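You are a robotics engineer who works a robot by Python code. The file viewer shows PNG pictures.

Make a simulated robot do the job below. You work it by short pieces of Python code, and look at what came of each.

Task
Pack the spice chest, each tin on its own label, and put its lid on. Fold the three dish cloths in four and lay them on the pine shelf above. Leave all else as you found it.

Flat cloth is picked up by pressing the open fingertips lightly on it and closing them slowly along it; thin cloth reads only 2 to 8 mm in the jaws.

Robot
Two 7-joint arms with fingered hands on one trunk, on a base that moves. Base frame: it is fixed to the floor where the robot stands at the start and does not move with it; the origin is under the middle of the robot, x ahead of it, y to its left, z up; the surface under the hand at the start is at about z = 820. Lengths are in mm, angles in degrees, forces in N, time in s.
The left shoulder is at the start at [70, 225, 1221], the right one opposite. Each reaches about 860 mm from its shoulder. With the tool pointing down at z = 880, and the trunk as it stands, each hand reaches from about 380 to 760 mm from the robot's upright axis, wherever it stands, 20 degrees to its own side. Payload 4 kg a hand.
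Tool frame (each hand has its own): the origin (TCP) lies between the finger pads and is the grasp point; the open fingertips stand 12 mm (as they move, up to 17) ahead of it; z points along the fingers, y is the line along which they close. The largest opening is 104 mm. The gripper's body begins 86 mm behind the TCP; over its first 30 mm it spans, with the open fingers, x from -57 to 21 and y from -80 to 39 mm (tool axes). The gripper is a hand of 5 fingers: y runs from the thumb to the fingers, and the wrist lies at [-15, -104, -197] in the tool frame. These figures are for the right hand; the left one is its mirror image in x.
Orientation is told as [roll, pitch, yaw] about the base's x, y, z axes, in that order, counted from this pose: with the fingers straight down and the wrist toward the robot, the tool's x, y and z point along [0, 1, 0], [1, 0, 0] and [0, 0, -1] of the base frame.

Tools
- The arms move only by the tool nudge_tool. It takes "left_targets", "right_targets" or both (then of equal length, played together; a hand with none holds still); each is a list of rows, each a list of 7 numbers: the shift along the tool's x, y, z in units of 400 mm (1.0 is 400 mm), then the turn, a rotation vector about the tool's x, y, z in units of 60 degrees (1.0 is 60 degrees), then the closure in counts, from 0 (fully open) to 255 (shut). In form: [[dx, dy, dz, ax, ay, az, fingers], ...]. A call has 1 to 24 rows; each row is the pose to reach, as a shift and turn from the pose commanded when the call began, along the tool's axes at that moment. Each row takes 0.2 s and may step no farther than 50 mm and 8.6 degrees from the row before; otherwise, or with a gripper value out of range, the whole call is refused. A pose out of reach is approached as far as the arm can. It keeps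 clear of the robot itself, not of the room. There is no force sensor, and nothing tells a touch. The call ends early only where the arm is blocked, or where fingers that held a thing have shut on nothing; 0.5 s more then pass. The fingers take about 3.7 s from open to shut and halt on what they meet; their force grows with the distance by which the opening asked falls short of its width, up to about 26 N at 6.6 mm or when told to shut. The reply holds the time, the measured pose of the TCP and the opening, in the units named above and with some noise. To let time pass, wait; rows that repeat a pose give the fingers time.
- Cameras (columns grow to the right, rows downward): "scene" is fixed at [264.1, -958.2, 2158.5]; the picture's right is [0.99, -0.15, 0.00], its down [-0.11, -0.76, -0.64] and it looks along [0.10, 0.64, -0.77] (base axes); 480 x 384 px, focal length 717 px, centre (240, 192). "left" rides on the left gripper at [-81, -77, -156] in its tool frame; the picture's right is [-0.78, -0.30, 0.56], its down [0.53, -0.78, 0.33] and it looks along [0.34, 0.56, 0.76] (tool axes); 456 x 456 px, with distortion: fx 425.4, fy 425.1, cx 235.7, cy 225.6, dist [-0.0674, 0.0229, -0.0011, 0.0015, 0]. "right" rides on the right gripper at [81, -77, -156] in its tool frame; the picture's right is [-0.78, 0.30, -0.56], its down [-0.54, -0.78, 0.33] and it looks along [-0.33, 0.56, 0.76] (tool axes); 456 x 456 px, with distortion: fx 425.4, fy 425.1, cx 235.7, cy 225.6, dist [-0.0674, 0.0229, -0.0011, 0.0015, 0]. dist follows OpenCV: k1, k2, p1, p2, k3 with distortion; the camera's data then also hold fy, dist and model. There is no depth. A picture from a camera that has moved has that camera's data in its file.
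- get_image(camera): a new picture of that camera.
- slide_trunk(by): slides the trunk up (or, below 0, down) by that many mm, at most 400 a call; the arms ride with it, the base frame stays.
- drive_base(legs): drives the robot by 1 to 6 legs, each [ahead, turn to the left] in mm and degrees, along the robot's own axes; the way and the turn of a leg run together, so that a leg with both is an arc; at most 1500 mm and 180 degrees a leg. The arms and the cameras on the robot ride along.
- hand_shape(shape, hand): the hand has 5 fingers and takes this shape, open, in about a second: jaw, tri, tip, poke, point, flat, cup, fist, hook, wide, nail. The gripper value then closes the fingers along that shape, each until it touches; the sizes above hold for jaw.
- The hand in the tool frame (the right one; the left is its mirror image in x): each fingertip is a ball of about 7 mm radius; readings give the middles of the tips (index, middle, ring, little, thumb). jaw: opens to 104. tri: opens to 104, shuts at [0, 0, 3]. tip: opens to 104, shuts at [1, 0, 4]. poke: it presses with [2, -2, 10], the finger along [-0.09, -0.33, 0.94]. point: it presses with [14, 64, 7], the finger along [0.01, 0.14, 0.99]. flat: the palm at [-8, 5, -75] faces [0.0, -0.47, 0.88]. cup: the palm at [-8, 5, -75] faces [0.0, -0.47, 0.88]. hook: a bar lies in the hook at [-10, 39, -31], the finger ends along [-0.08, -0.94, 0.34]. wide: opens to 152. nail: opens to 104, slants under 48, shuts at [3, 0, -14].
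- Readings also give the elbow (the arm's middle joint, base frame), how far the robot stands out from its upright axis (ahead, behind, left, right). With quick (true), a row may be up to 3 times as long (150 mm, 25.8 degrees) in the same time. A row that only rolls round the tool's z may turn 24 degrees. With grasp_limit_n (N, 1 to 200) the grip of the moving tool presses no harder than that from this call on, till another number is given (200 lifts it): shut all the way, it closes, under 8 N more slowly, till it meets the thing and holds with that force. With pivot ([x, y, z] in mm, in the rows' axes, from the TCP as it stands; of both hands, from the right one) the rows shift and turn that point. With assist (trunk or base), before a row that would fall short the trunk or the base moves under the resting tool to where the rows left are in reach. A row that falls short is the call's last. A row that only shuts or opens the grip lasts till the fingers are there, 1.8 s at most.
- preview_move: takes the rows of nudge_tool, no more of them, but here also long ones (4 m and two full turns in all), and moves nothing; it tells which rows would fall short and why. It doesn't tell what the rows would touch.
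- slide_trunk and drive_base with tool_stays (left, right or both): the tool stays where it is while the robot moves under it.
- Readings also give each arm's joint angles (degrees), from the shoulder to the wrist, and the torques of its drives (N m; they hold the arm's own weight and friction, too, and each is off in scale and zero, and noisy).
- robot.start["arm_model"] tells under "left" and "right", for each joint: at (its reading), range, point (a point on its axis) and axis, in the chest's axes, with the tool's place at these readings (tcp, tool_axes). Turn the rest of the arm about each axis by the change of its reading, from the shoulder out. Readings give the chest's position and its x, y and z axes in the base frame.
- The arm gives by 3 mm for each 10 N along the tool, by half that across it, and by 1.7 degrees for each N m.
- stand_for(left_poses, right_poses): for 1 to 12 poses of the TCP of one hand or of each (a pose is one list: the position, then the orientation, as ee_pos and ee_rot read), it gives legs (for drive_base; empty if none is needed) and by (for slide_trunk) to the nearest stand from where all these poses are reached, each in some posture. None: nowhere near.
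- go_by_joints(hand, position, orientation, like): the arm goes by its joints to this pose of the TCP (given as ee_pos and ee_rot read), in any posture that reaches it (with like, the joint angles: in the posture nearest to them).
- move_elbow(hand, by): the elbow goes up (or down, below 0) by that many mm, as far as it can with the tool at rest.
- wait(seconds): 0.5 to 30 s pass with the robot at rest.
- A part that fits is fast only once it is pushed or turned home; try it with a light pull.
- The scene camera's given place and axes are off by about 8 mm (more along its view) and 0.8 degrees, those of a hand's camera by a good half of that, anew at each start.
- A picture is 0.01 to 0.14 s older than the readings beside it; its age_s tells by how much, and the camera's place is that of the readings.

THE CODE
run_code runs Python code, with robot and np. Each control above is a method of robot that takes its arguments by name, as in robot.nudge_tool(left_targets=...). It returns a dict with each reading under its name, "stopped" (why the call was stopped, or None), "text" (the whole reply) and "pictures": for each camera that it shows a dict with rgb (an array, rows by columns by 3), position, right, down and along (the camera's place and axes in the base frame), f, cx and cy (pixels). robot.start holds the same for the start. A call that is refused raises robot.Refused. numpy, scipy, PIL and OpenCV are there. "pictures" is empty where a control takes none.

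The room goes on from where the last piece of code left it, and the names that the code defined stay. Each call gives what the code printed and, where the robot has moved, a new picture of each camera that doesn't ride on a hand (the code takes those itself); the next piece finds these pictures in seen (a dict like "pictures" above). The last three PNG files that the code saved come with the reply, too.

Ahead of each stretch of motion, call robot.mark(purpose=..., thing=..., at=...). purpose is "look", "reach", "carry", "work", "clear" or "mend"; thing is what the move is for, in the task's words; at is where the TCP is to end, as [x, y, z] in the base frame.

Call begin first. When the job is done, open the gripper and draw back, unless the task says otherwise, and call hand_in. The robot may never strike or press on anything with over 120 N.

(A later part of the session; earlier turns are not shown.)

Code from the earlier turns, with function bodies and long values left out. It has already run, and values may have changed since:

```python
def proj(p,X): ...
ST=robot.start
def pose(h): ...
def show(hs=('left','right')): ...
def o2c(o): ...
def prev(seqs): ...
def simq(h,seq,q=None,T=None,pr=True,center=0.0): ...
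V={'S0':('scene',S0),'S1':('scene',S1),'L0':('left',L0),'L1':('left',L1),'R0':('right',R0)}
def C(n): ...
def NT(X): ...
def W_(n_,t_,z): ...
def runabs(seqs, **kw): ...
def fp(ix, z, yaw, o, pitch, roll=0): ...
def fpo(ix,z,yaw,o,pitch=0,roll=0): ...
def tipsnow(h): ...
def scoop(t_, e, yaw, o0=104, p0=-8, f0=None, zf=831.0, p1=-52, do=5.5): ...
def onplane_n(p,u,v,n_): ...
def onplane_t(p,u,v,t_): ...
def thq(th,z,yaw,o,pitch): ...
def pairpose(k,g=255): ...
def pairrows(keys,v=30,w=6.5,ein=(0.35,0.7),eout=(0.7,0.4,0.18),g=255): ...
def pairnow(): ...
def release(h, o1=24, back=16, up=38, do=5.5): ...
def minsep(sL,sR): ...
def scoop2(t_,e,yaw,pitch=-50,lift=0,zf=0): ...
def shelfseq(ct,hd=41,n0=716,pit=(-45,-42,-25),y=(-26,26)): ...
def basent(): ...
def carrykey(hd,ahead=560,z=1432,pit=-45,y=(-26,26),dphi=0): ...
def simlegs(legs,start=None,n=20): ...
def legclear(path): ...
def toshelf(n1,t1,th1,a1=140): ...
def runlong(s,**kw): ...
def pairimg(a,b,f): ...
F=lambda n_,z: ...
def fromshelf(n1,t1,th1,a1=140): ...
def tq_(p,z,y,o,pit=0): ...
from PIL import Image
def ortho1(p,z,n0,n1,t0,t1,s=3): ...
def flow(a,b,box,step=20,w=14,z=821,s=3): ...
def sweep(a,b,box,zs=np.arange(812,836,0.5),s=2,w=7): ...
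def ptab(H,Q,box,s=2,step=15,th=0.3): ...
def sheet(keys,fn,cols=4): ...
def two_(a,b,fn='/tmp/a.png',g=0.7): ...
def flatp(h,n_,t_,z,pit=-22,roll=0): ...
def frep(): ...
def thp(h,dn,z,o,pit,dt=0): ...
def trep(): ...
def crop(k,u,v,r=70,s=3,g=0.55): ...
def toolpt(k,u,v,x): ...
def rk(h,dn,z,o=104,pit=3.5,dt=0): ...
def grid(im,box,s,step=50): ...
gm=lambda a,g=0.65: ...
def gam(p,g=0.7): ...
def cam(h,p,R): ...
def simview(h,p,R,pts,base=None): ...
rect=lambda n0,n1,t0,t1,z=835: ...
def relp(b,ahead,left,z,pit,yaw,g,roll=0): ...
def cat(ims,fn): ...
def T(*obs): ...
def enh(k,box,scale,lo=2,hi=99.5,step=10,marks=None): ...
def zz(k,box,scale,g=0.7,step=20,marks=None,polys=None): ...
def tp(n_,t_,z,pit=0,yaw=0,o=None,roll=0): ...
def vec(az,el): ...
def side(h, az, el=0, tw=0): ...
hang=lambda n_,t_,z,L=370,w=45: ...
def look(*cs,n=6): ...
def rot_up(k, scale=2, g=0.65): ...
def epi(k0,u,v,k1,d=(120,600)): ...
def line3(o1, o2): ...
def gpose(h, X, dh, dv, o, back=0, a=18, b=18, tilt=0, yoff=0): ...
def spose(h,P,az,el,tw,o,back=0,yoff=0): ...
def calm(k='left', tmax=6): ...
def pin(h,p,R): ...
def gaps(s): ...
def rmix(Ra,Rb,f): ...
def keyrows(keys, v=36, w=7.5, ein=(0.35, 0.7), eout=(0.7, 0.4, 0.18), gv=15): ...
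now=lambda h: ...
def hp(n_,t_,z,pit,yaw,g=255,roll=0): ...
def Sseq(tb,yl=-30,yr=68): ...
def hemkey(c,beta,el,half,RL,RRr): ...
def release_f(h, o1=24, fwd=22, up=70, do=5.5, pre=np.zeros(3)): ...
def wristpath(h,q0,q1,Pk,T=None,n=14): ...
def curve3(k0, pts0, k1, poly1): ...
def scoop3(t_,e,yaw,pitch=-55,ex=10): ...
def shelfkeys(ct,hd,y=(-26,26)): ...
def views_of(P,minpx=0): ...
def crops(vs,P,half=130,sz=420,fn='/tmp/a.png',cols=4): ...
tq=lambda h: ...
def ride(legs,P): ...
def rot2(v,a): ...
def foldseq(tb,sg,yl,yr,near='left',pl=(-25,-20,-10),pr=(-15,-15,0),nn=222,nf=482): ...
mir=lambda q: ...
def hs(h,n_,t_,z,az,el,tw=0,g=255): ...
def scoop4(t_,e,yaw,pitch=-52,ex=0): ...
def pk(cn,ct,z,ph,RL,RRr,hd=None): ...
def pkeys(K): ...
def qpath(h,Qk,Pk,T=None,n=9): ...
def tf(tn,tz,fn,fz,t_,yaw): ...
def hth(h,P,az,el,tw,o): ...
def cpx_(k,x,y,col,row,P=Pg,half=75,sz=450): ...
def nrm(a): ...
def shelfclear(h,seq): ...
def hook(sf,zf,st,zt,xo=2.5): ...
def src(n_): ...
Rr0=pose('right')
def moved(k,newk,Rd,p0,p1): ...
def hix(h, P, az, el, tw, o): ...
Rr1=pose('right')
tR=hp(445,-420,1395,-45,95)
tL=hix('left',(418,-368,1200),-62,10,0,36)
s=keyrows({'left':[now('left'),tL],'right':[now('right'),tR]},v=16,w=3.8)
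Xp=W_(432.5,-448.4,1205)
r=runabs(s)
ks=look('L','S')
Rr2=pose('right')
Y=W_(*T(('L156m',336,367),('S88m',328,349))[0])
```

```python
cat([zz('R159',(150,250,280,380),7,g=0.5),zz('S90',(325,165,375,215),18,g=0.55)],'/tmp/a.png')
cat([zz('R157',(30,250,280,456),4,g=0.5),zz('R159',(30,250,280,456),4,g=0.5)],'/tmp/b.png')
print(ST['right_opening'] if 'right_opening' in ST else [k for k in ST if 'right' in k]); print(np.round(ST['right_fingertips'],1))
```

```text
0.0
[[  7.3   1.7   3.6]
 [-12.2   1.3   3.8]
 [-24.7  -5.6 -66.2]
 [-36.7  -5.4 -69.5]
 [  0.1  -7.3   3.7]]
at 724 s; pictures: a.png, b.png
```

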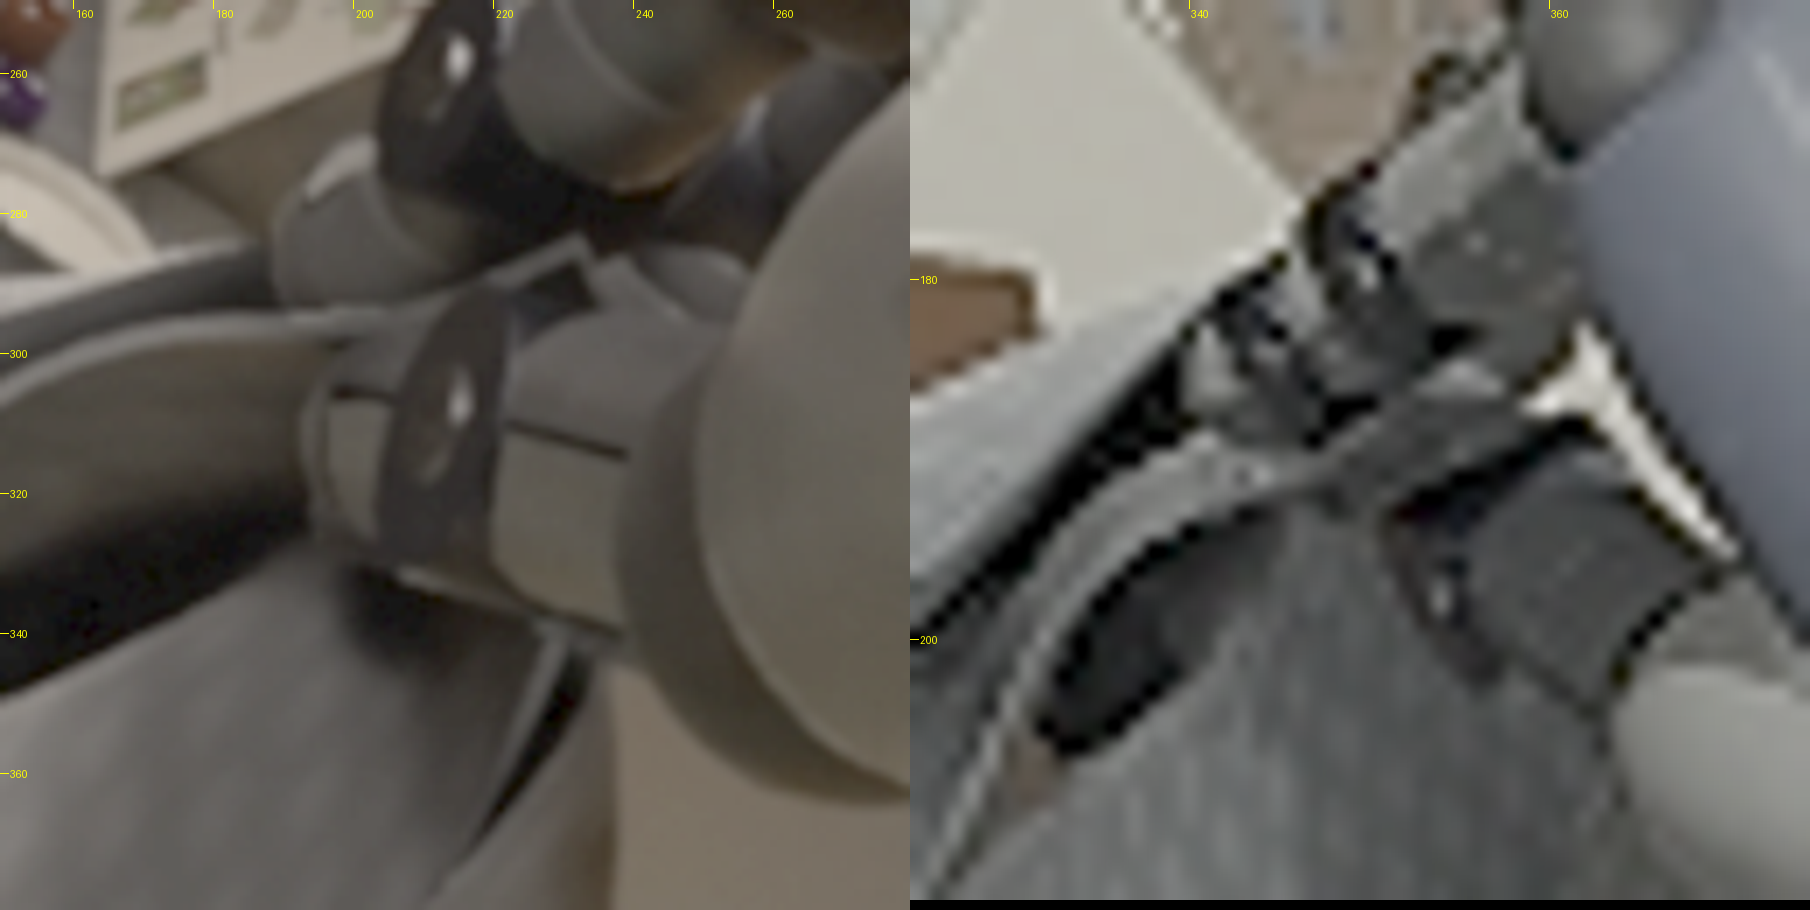

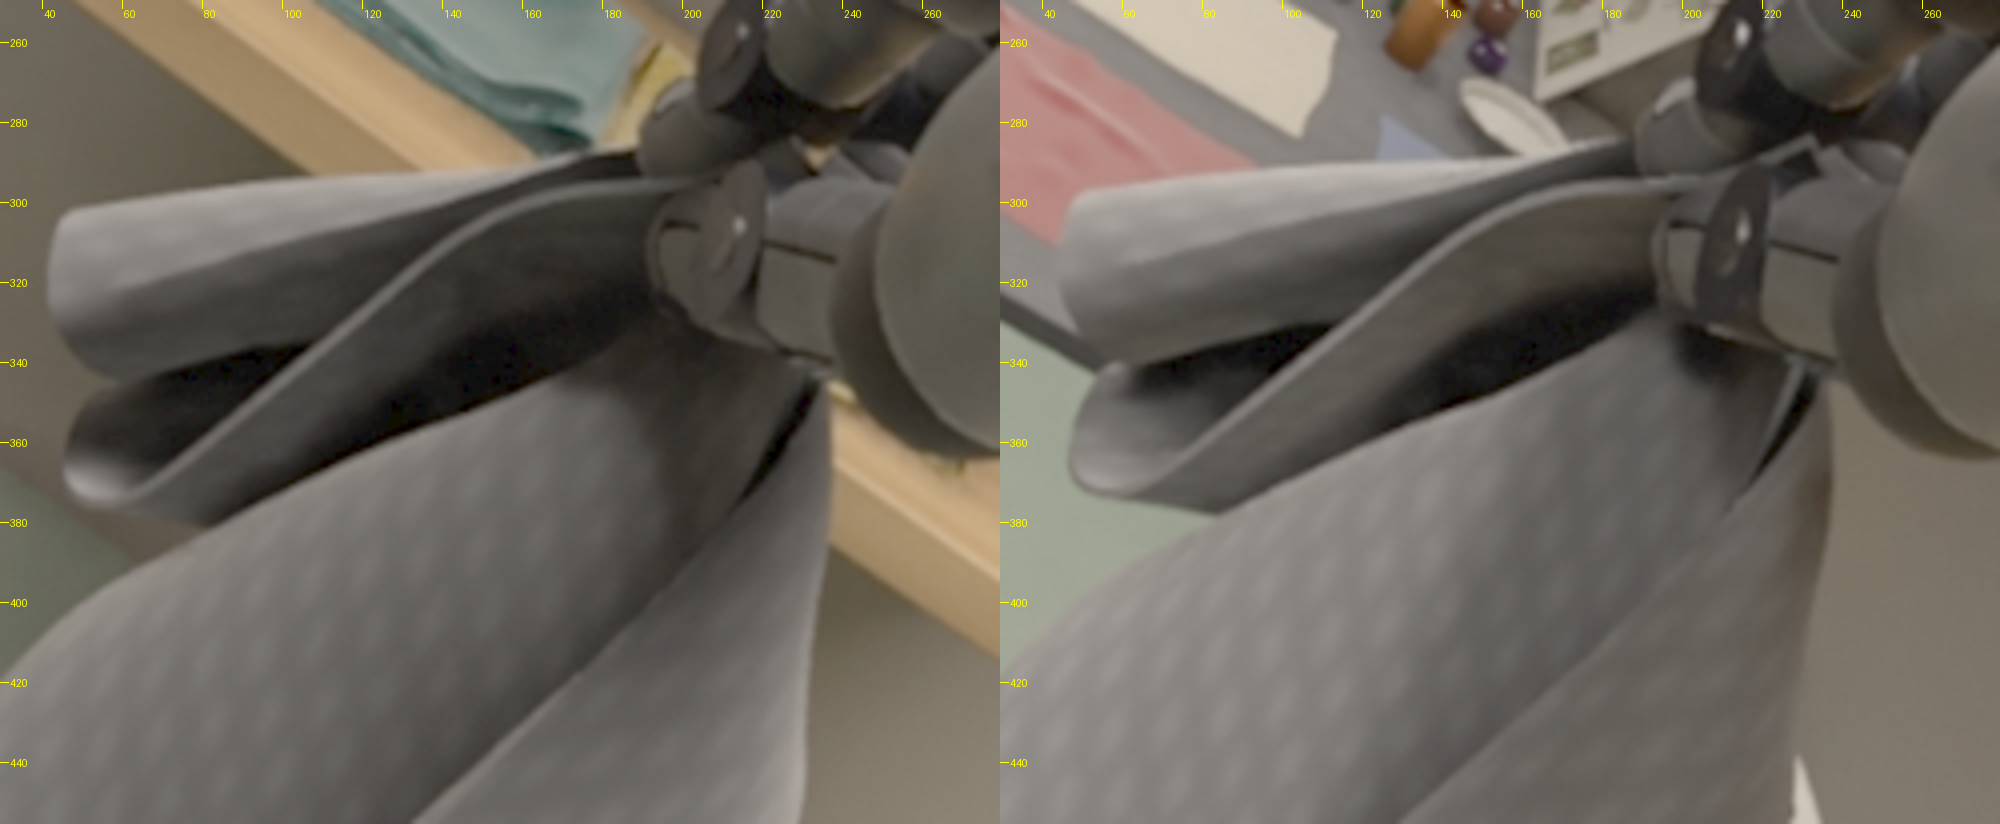

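```python
tR=hp(485,-450,1395,-45,25); tL=hs('left',362,-430,1222,-22,3,0,o2c(44))
mR=hp(468,-436,1395,-45,62); mL=hs('left',368,-382,1205,-44,6,0,o2c(40))
s=keyrows({'left':[now('left'),mL,tL],'right':[now('right'),mR,tR]},v=18,w=5)
print(len(s['left']),min(minsep(s['left'],s['right']))); print(prev(s))
o=simq('left',s['left']+[hs('left',445,-464,1228,-22,3),hs('left',440,-480,1170,-22,3)],pr=False,center=0.05); print([x[0].round() for x in o[::3]],o[-2][0].round(),o[-1][0].round())
o=simq('right',s['right'],pr=False,center=0.05); print([x[0].round() for x in o[::4]],o[-1][0].round())
Fp=W_(428,-457,1213); print(proj(cam('left',*tL[:2]),Fp))
```

```text
17 143
every row is in reach
[array([ 34.,  12., -42.,  96.,  17., -16., 110.]), array([ 24.,   2., -31., 104.,  12., -26.,  99.]), array([ 19.,  -3., -31., 109.,  -7., -33., 107.]), array([ 19.,  -6., -36., 110., -28., -40., 120.]), array([ 22.,  -9., -45., 108., -45., -53., 133.]), array([ 26., -11., -52., 105., -54., -64., 140.]), array([ 35., -19., -55.,  77., -61., -59., 160.])] [ 40. -18. -52.  82. -52. -62. 151.] [ 35. -19. -55.  77. -61. -59. 160.]
[array([ 79.,  27., -20.,  60., 106., -82., -44.]), array([ 73.,  33., -21.,  78.,  94., -67., -27.]), array([ 72.,  40., -29.,  93.,  72., -56.,  -0.]), array([ 76.,  43., -39., 102.,  45., -60.,  30.]), array([ 82.,  43., -49., 105.,  33., -68.,  45.])] [ 82.  43. -49. 105.  33. -68.  45.]
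[[300.6729505  338.53568374]]
at 724 s; pictures: scene
```

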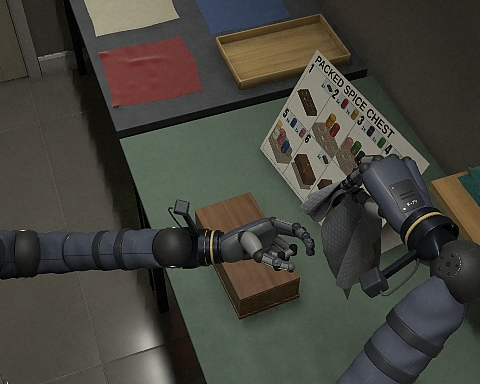

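```python
tR=hp(480,-425,1395,-45,20); tL=hs('left',360,-396,1222,-27,3,0,o2c(44))
mR=hp(466,-423,1395,-45,58); mL=hs('left',368,-372,1205,-46,6,0,o2c(40))
s=keyrows({'left':[now('left'),mL,tL],'right':[now('right'),mR,tR]},v=18,w=5)
print(len(s['left']),min(minsep(s['left'],s['right']))); print(prev(s))
robot.mark(purpose='mend',thing='grey dish cloth (extra fold caught in the pinch)',at=list(map(float,tL[0].round())))
r=runabs(s); print(r['stopped']); calm('left'); ks=look('L','S','R'); show()
cat([zz(ks[0],(200,150,456,420),4,g=0.5),zz(ks[1],(300,190,420,345),7,g=0.6)],'/tmp/a.png')
```

```text
18 143
every row is in reach
None
['L159', 'S91', 'R160']
left [424.9, -318.6, 1220.9] [-92.9, 0.2, 73.7] open 42.6 q [28, -3, -50, 110, -43, -61, 138] elb [-9.0, -232.0, 1017.0]
right [549.7, -328.4, 1398.5] [-0.1, -45.1, 31.0] open 0.0 q [76, 31, -39, 104, 20, -79, 41] elb [379.0, -672.0, 1246.0]
base [-120.7, -513.8, 29.7] chest [-118.7, -515.0, 1301.3] t 728.4
at 729 s; pictures: scene, a.png
```

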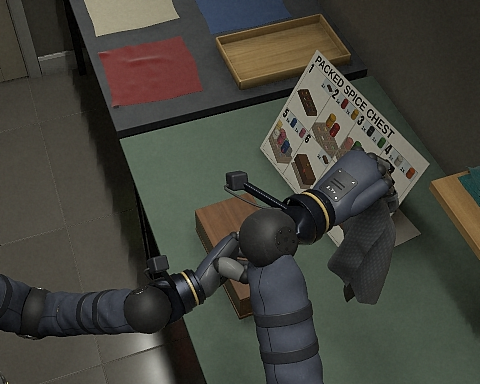

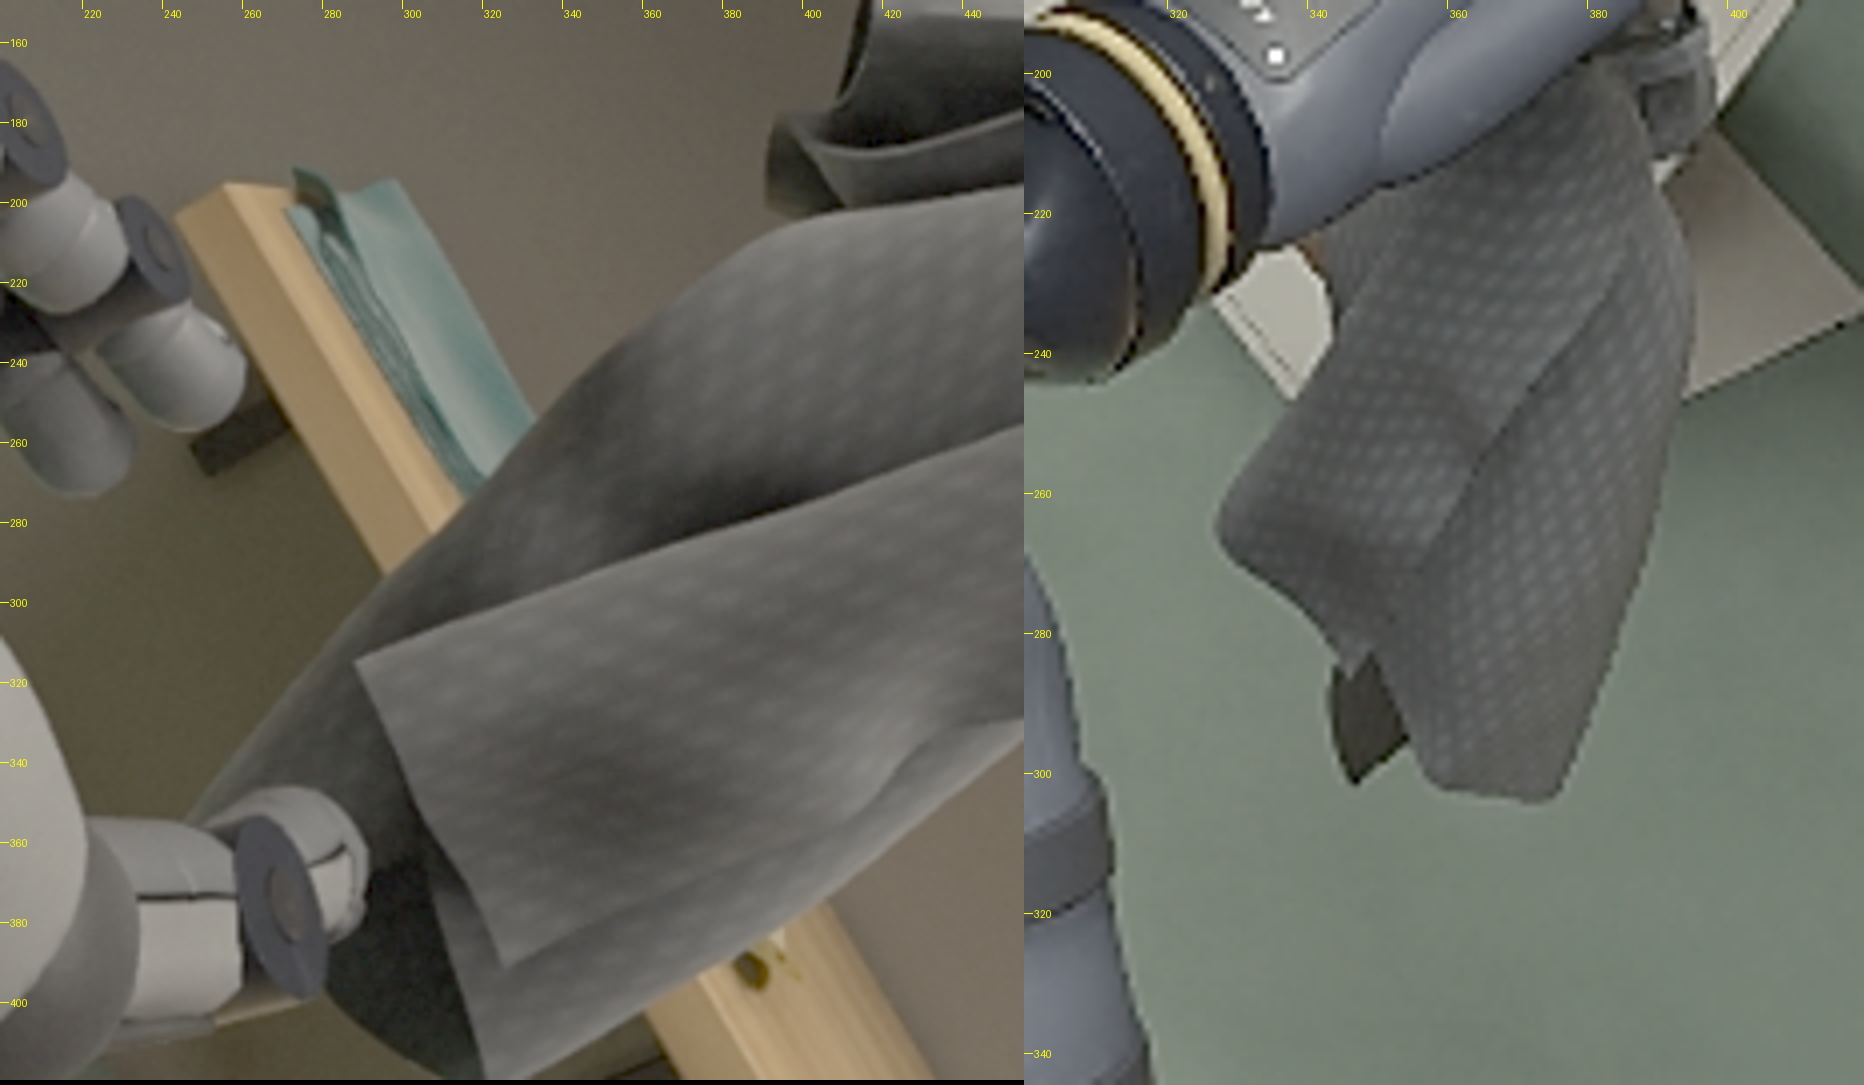

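```python
Rr3=pose('right')
for k,Rr in [('L156',Rr0),('S88',Rr0),('L157',Rr1),('L158',Rr2),('S90',Rr2)]: moved(k,k+'m',Rr3[1]@Rr[1].T,Rr[0],Rr3[0])
print('X',T(('L159',288.5,315),('L156m',389,305)),T(('L159',288.5,315),('L157m',341,315)),T(('L159',288.5,315),('S91',327,265)))
print('cr1',T(('L159',326,391),('S91',346,286)),T(('L159',326,391),('L156m',412,328)))
print('cr2',T(('L159',321,419),('S91',358,302)),T(('L159',321,419),('L156m',423,346)))
print(curve3('L159',[(288.5,315),(297,332),(303,350),(310,364),(318,376),(326,391)],'S91',[(331,256),(327,263),(328,267),(332,270),(339,275),(343,281),(346,286)]))
print(curve3('S91',[(327,264),(332,270),(339,275),(346,286)],'L159',[(288.5,315),(297,332),(303,350),(310,364),(318,376),(326,391)]))
print(NT(C('L159')['position']))
cat([np.array(Image.fromarray(gm(V['L159'][1]['rgb'],0.5)).resize((1140,1140),Image.LANCZOS)),zz('L156',(370,280,456,360),9,g=0.5)],'/tmp/a.png')
```

```text
X (array([ 441.4, -414.6, 1207.7]), array([0.4, 0.4])) (array([ 450. , -415.4, 1204.4]), array([0.9, 0.9])) (array([ 427.4, -417. , 1209.5]), array([4.8, 4.8]))
cr1 (array([ 438.7, -465.9, 1204.9]), array([0.1, 0.1])) (array([ 464.7, -473.5, 1192.8]), array([3.2, 3.2]))
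cr2 (array([ 452.4, -486.9, 1186. ]), array([2.1, 2.1])) (array([ 452. , -484.8, 1187. ]), array([0.7, 0.7]))
[[ 4.3290e+02 -4.1370e+02  1.2109e+03  1.0000e-01]
 [ 4.2490e+02 -4.2390e+02  1.2127e+03  1.0000e-01]
 [ 4.3050e+02 -4.3580e+02  1.2084e+03  1.0000e-01]
 [ 4.3700e+02 -4.4650e+02  1.2055e+03  1.0000e-01]
 [ 4.3790e+02 -4.5550e+02  1.2056e+03  3.0000e-01]
 [ 4.3850e+02 -4.6570e+02  1.2051e+03  2.0000e-01]]
[[ 4.2490e+02 -4.2230e+02  1.2127e+03  3.0000e-01]
 [ 4.2880e+02 -4.3370e+02  1.2094e+03  1.0000e-01]
 [ 4.3660e+02 -4.4400e+02  1.2058e+03  0.0000e+00]
 [ 4.3890e+02 -4.6560e+02  1.2048e+03  6.0000e-01]]
[[ 180.86292348 -387.36946043 1292.73075535]]
at 729 s; pictures: a.png
```

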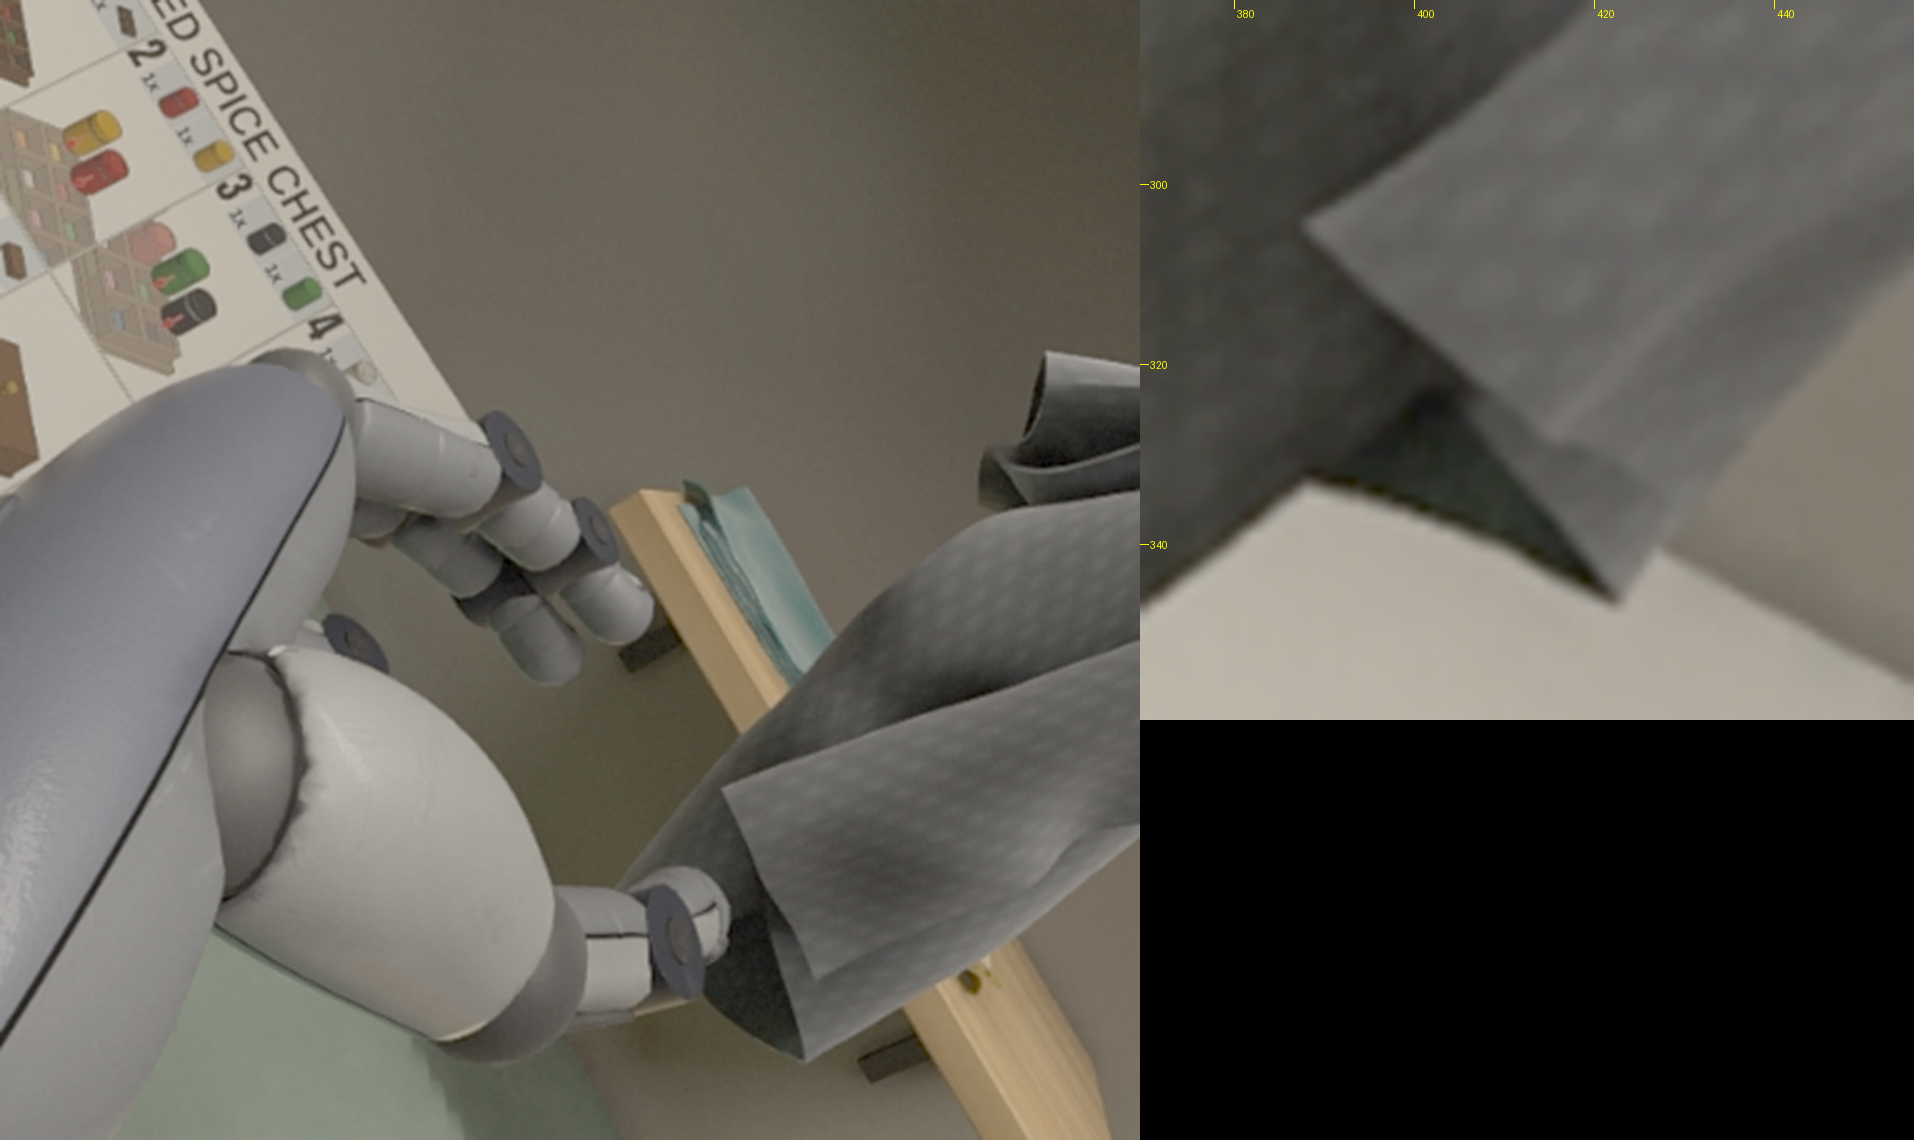

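```python
g=hs('left',440,-428,1229,-27,3,0,o2c(40))
s=keyrows({'left':[now('left'),hs('left',410,-414,1227,-27,3,0,o2c(42)),g]},v=16)
robot.mark(purpose='mend',thing='grey dish cloth (outer flap)',at=list(map(float,g[0].round())))
r=runabs(s); print(r['stopped']); k1=look('L')[0]
r=runabs({'left':[(g[0],g[1],255)]},grasp_limit_n=20); print(r['stopped'])
ks=look('L','S'); show()
cat([zz(k1,(150,170,400,420),4,g=0.5),zz(ks[0],(150,170,400,420),4,g=0.5)],'/tmp/a.png')
cat([zz(ks[1],(300,190,420,345),7,g=0.6)],'/tmp/b.png')
```

```text
None
['L160']
None
['L161', 'S92']
left [509.6, -335.0, 1228.4] [-92.8, 0.3, 73.7] open 0.0 q [53, -2, -66, 90, -34, -68, 161] elb [77.0, -176.0, 1110.0]
right [549.7, -328.5, 1398.2] [-0.1, -45.0, 31.1] open 0.0 q [76, 31, -39, 104, 20, -79, 41] elb [379.0, -673.0, 1246.0]
base [-120.7, -513.8, 29.7] chest [-118.7, -515.2, 1301.9] t 734.0
at 734 s; pictures: scene, a.png, b.png
```

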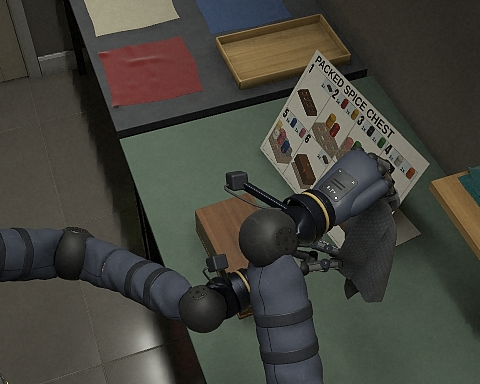

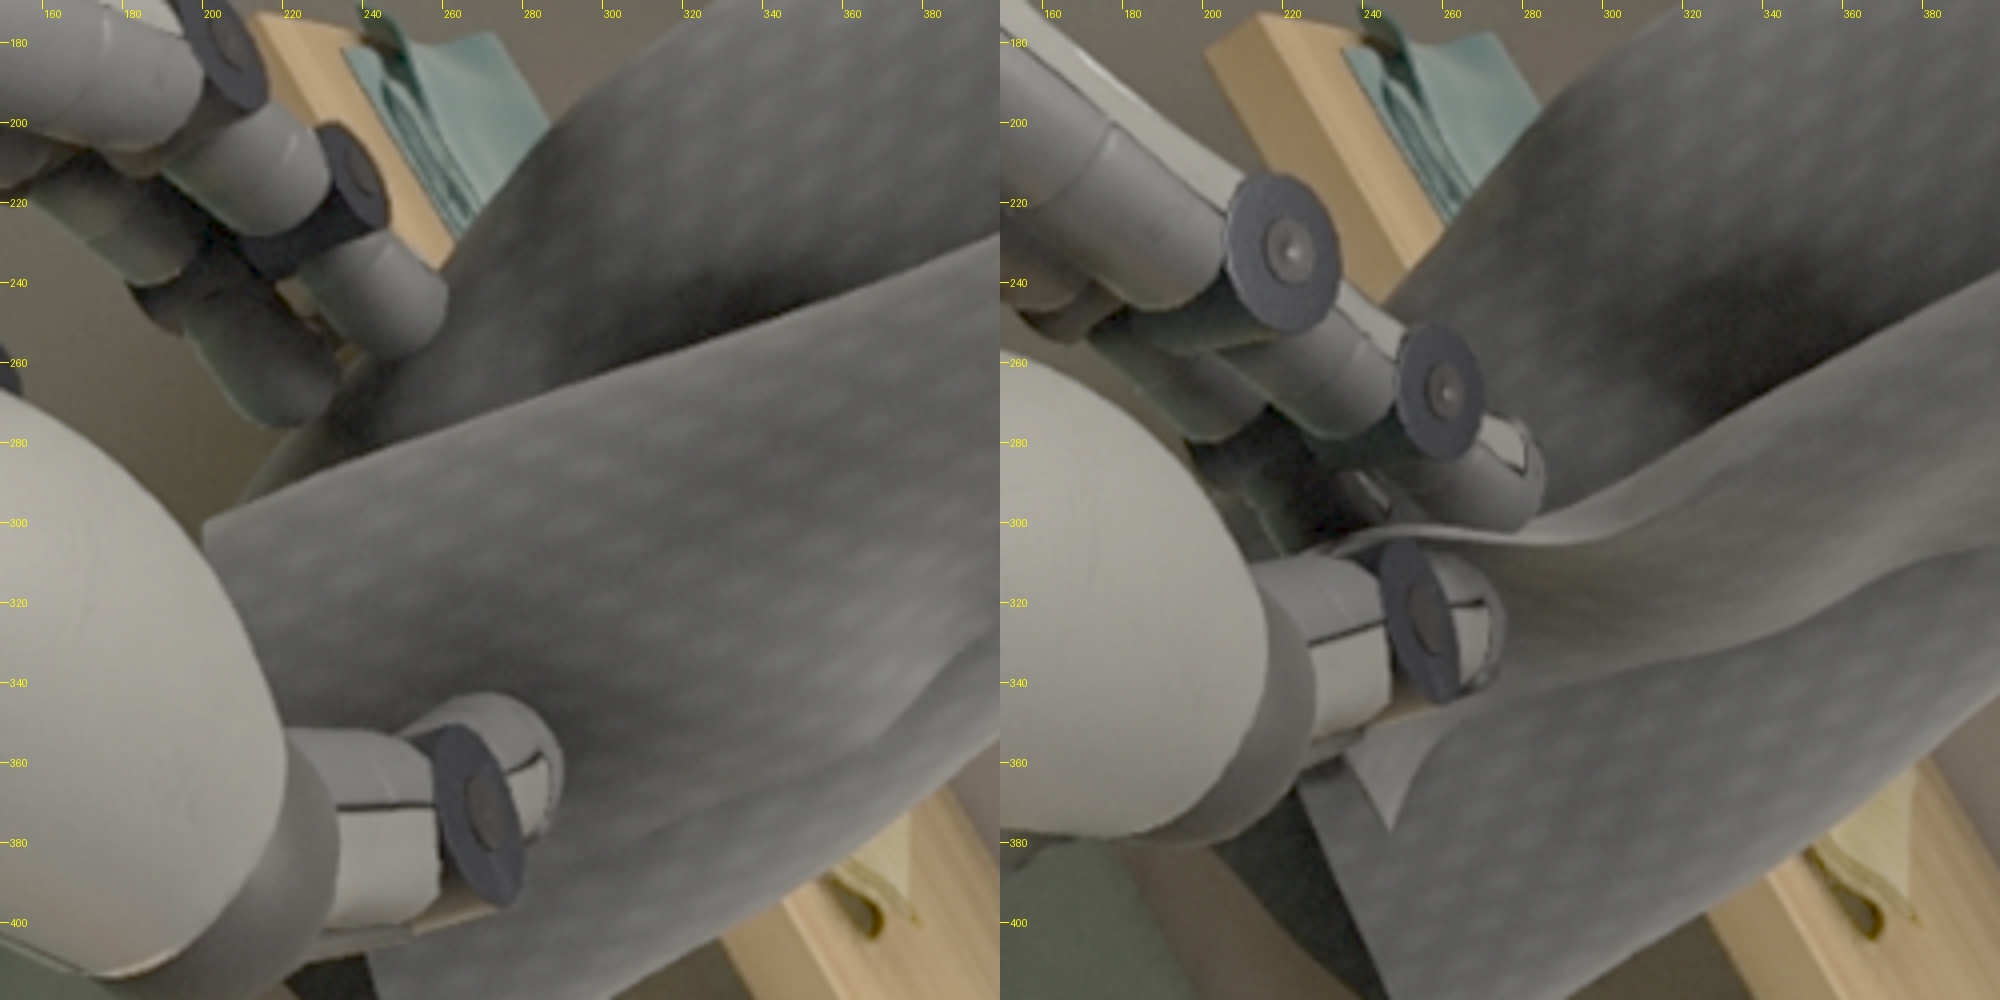

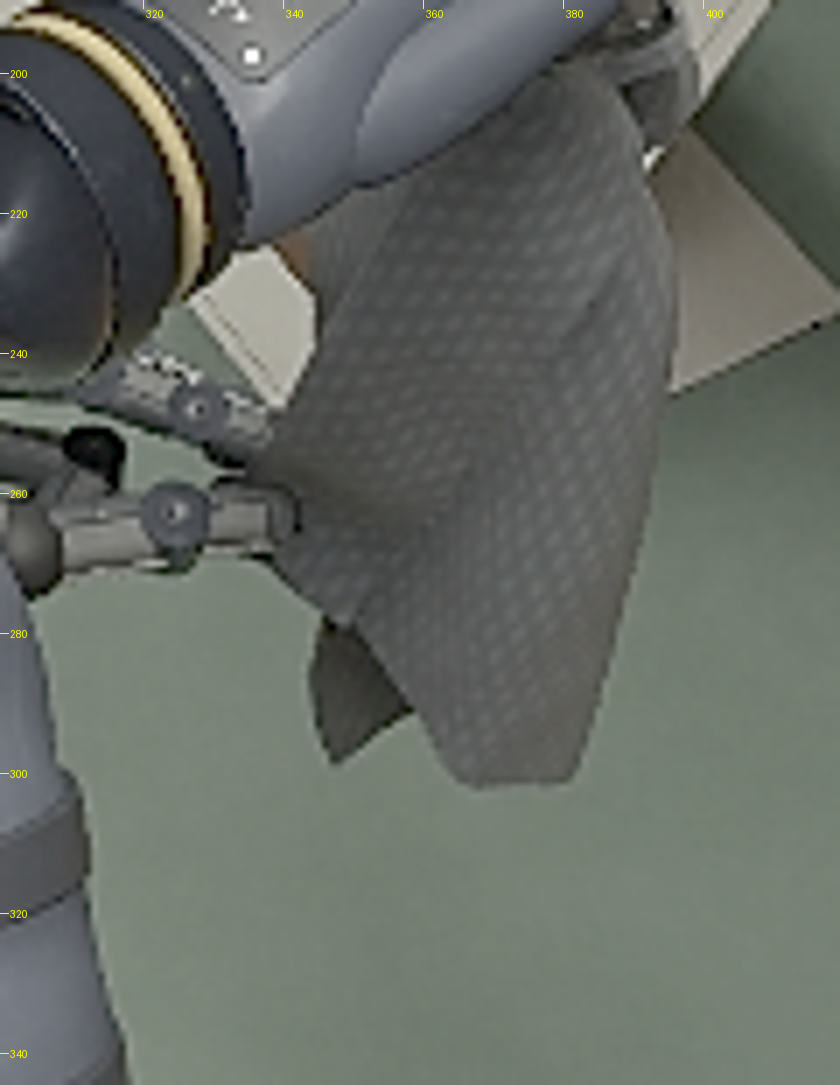

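```python
tR=hp(486,-408,1442,-45,20)
s=keyrows({'right':[now('right'),tR]},v=8); print(len(s['right']),prev(s))
robot.mark(purpose='mend',thing='grey dish cloth (free the extra fold)',at=list(map(float,tR[0].round())))
r=runabs(s,grasp_limit_n=5); print(r['stopped'])
ks=look('L','R','S'); show()
two_(ks[0],ks[1]); cat([zz(ks[2],(300,150,440,345),6,g=0.6)],'/tmp/b.png')
```

```text
10 every row is in reach
None
['L162', 'R161', 'S93']
left [509.6, -335.0, 1228.3] [-92.8, 0.3, 73.7] open 0.0 q [53, -2, -66, 90, -34, -68, 161] elb [77.0, -176.0, 1110.0]
right [552.2, -310.0, 1445.5] [-0.1, -45.1, 31.1] open 0.0 q [83, 26, -39, 97, 22, -80, 38] elb [381.0, -641.0, 1281.0]
base [-120.7, -513.8, 29.7] chest [-118.7, -515.2, 1301.9] t 736.6
at 740 s; pictures: scene, a.png, b.png
```

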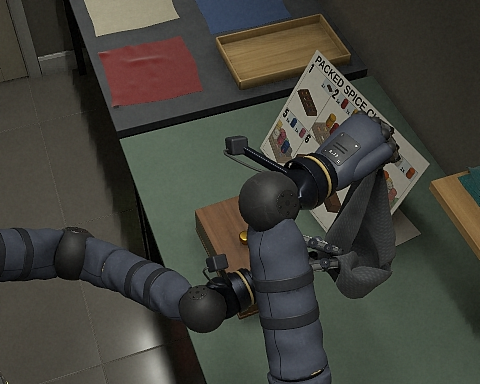

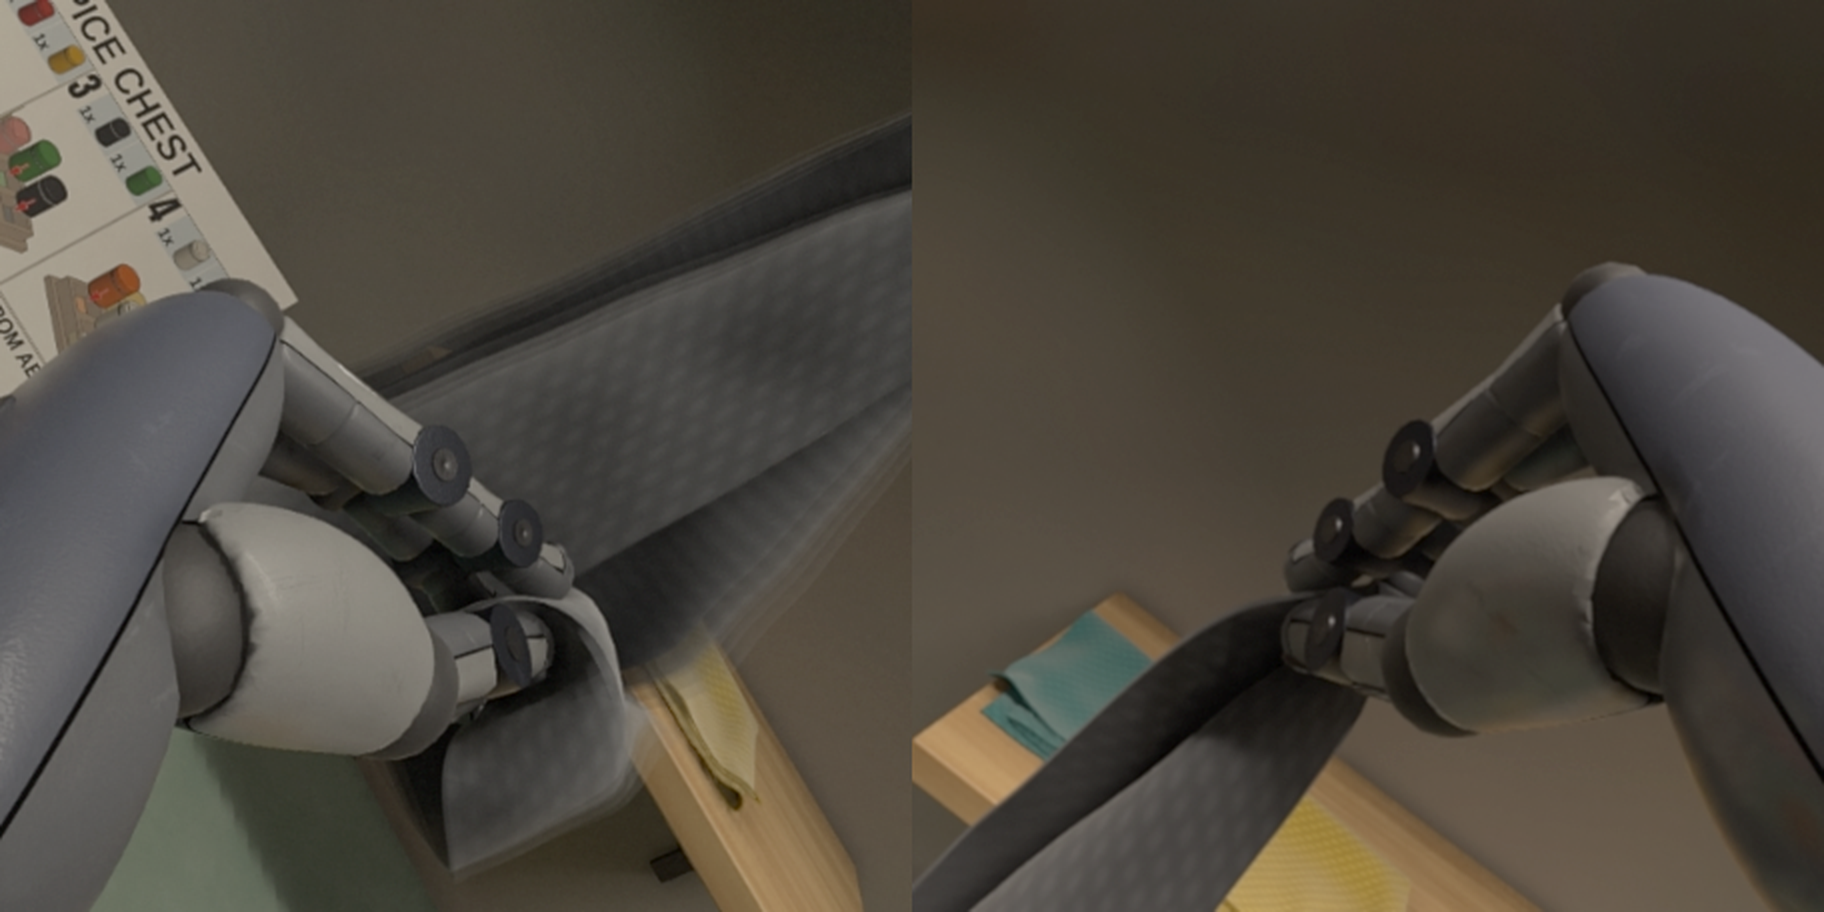

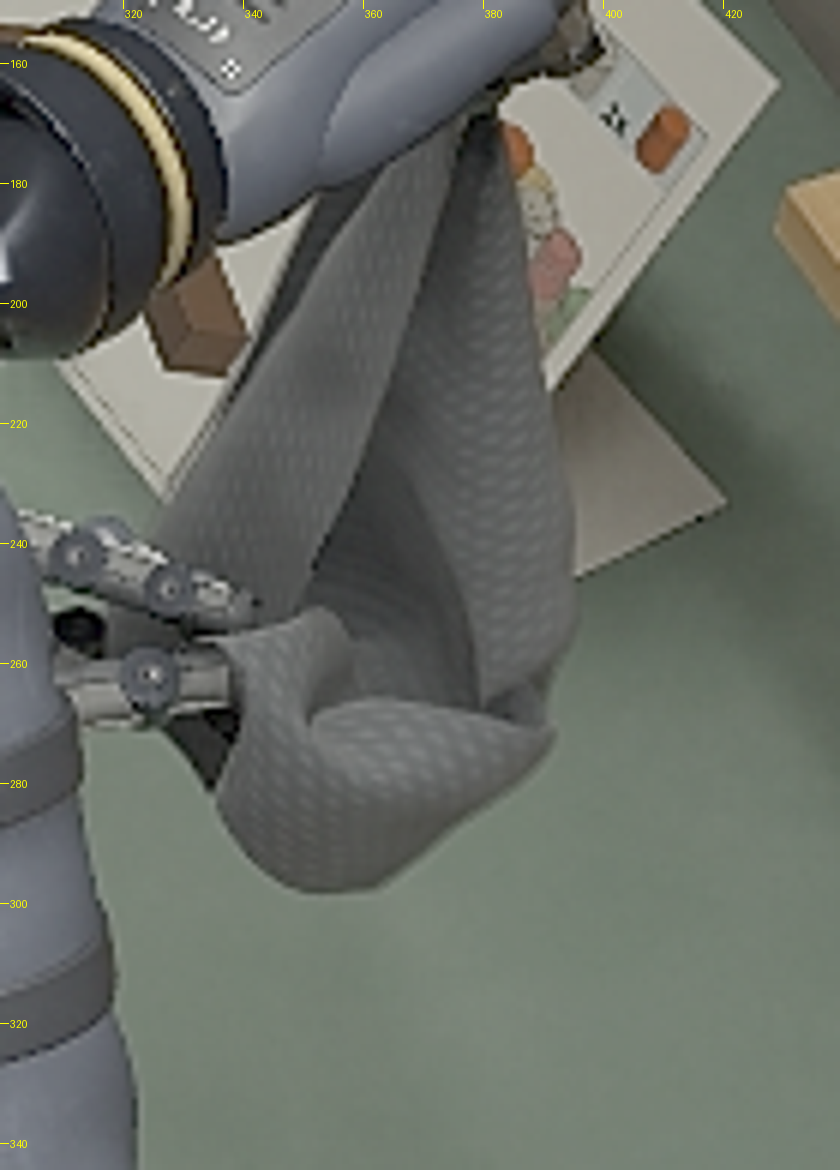

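```python
tR=hp(486,-415,1450,-45,28)
KL=[now('left'),hs('left',436,-426,1218,-27,1,0,o2c(14)),hs('left',410,-410,1205,-30,-1,0,o2c(28)),hs('left',345,-345,1170,-45,-5,0,o2c(34))]
KR=[now('right'),hp(486,-408,1443,-45,20),hp(486,-410,1445,-45,22),tR]
s=keyrows({'left':KL,'right':KR},v=24,gv=12); print(len(s['left']),prev(s))
robot.mark(purpose='clear',thing='grey dish cloth (outer flap)',at=list(map(float,KL[-1][0].round())))
r=runabs(s,grasp_limit_n=14); print(r['stopped']); calm('left')
ks=look('L','R','S'); show()
two_(ks[0],ks[1]); cat([zz(ks[2],(300,150,440,384),5,g=0.6)],'/tmp/b.png')
```

```text
13 every row is in reach
None
['L163', 'R162', 'S94']
left [401.7, -270.5, 1169.7] [-85.0, -0.2, 55.9] open 35.3 q [42, 27, -60, 116, -15, -49, 148] elb [-56.0, -64.0, 1083.0]
right [553.8, -317.5, 1453.8] [-0.2, -45.0, 39.0] open 0.0 q [83, 29, -36, 96, 32, -74, 32] elb [383.0, -662.0, 1282.0]
base [-120.7, -513.8, 29.7] chest [-118.8, -515.2, 1301.0] t 743.5
at 748 s; pictures: scene, a.png, b.png
```

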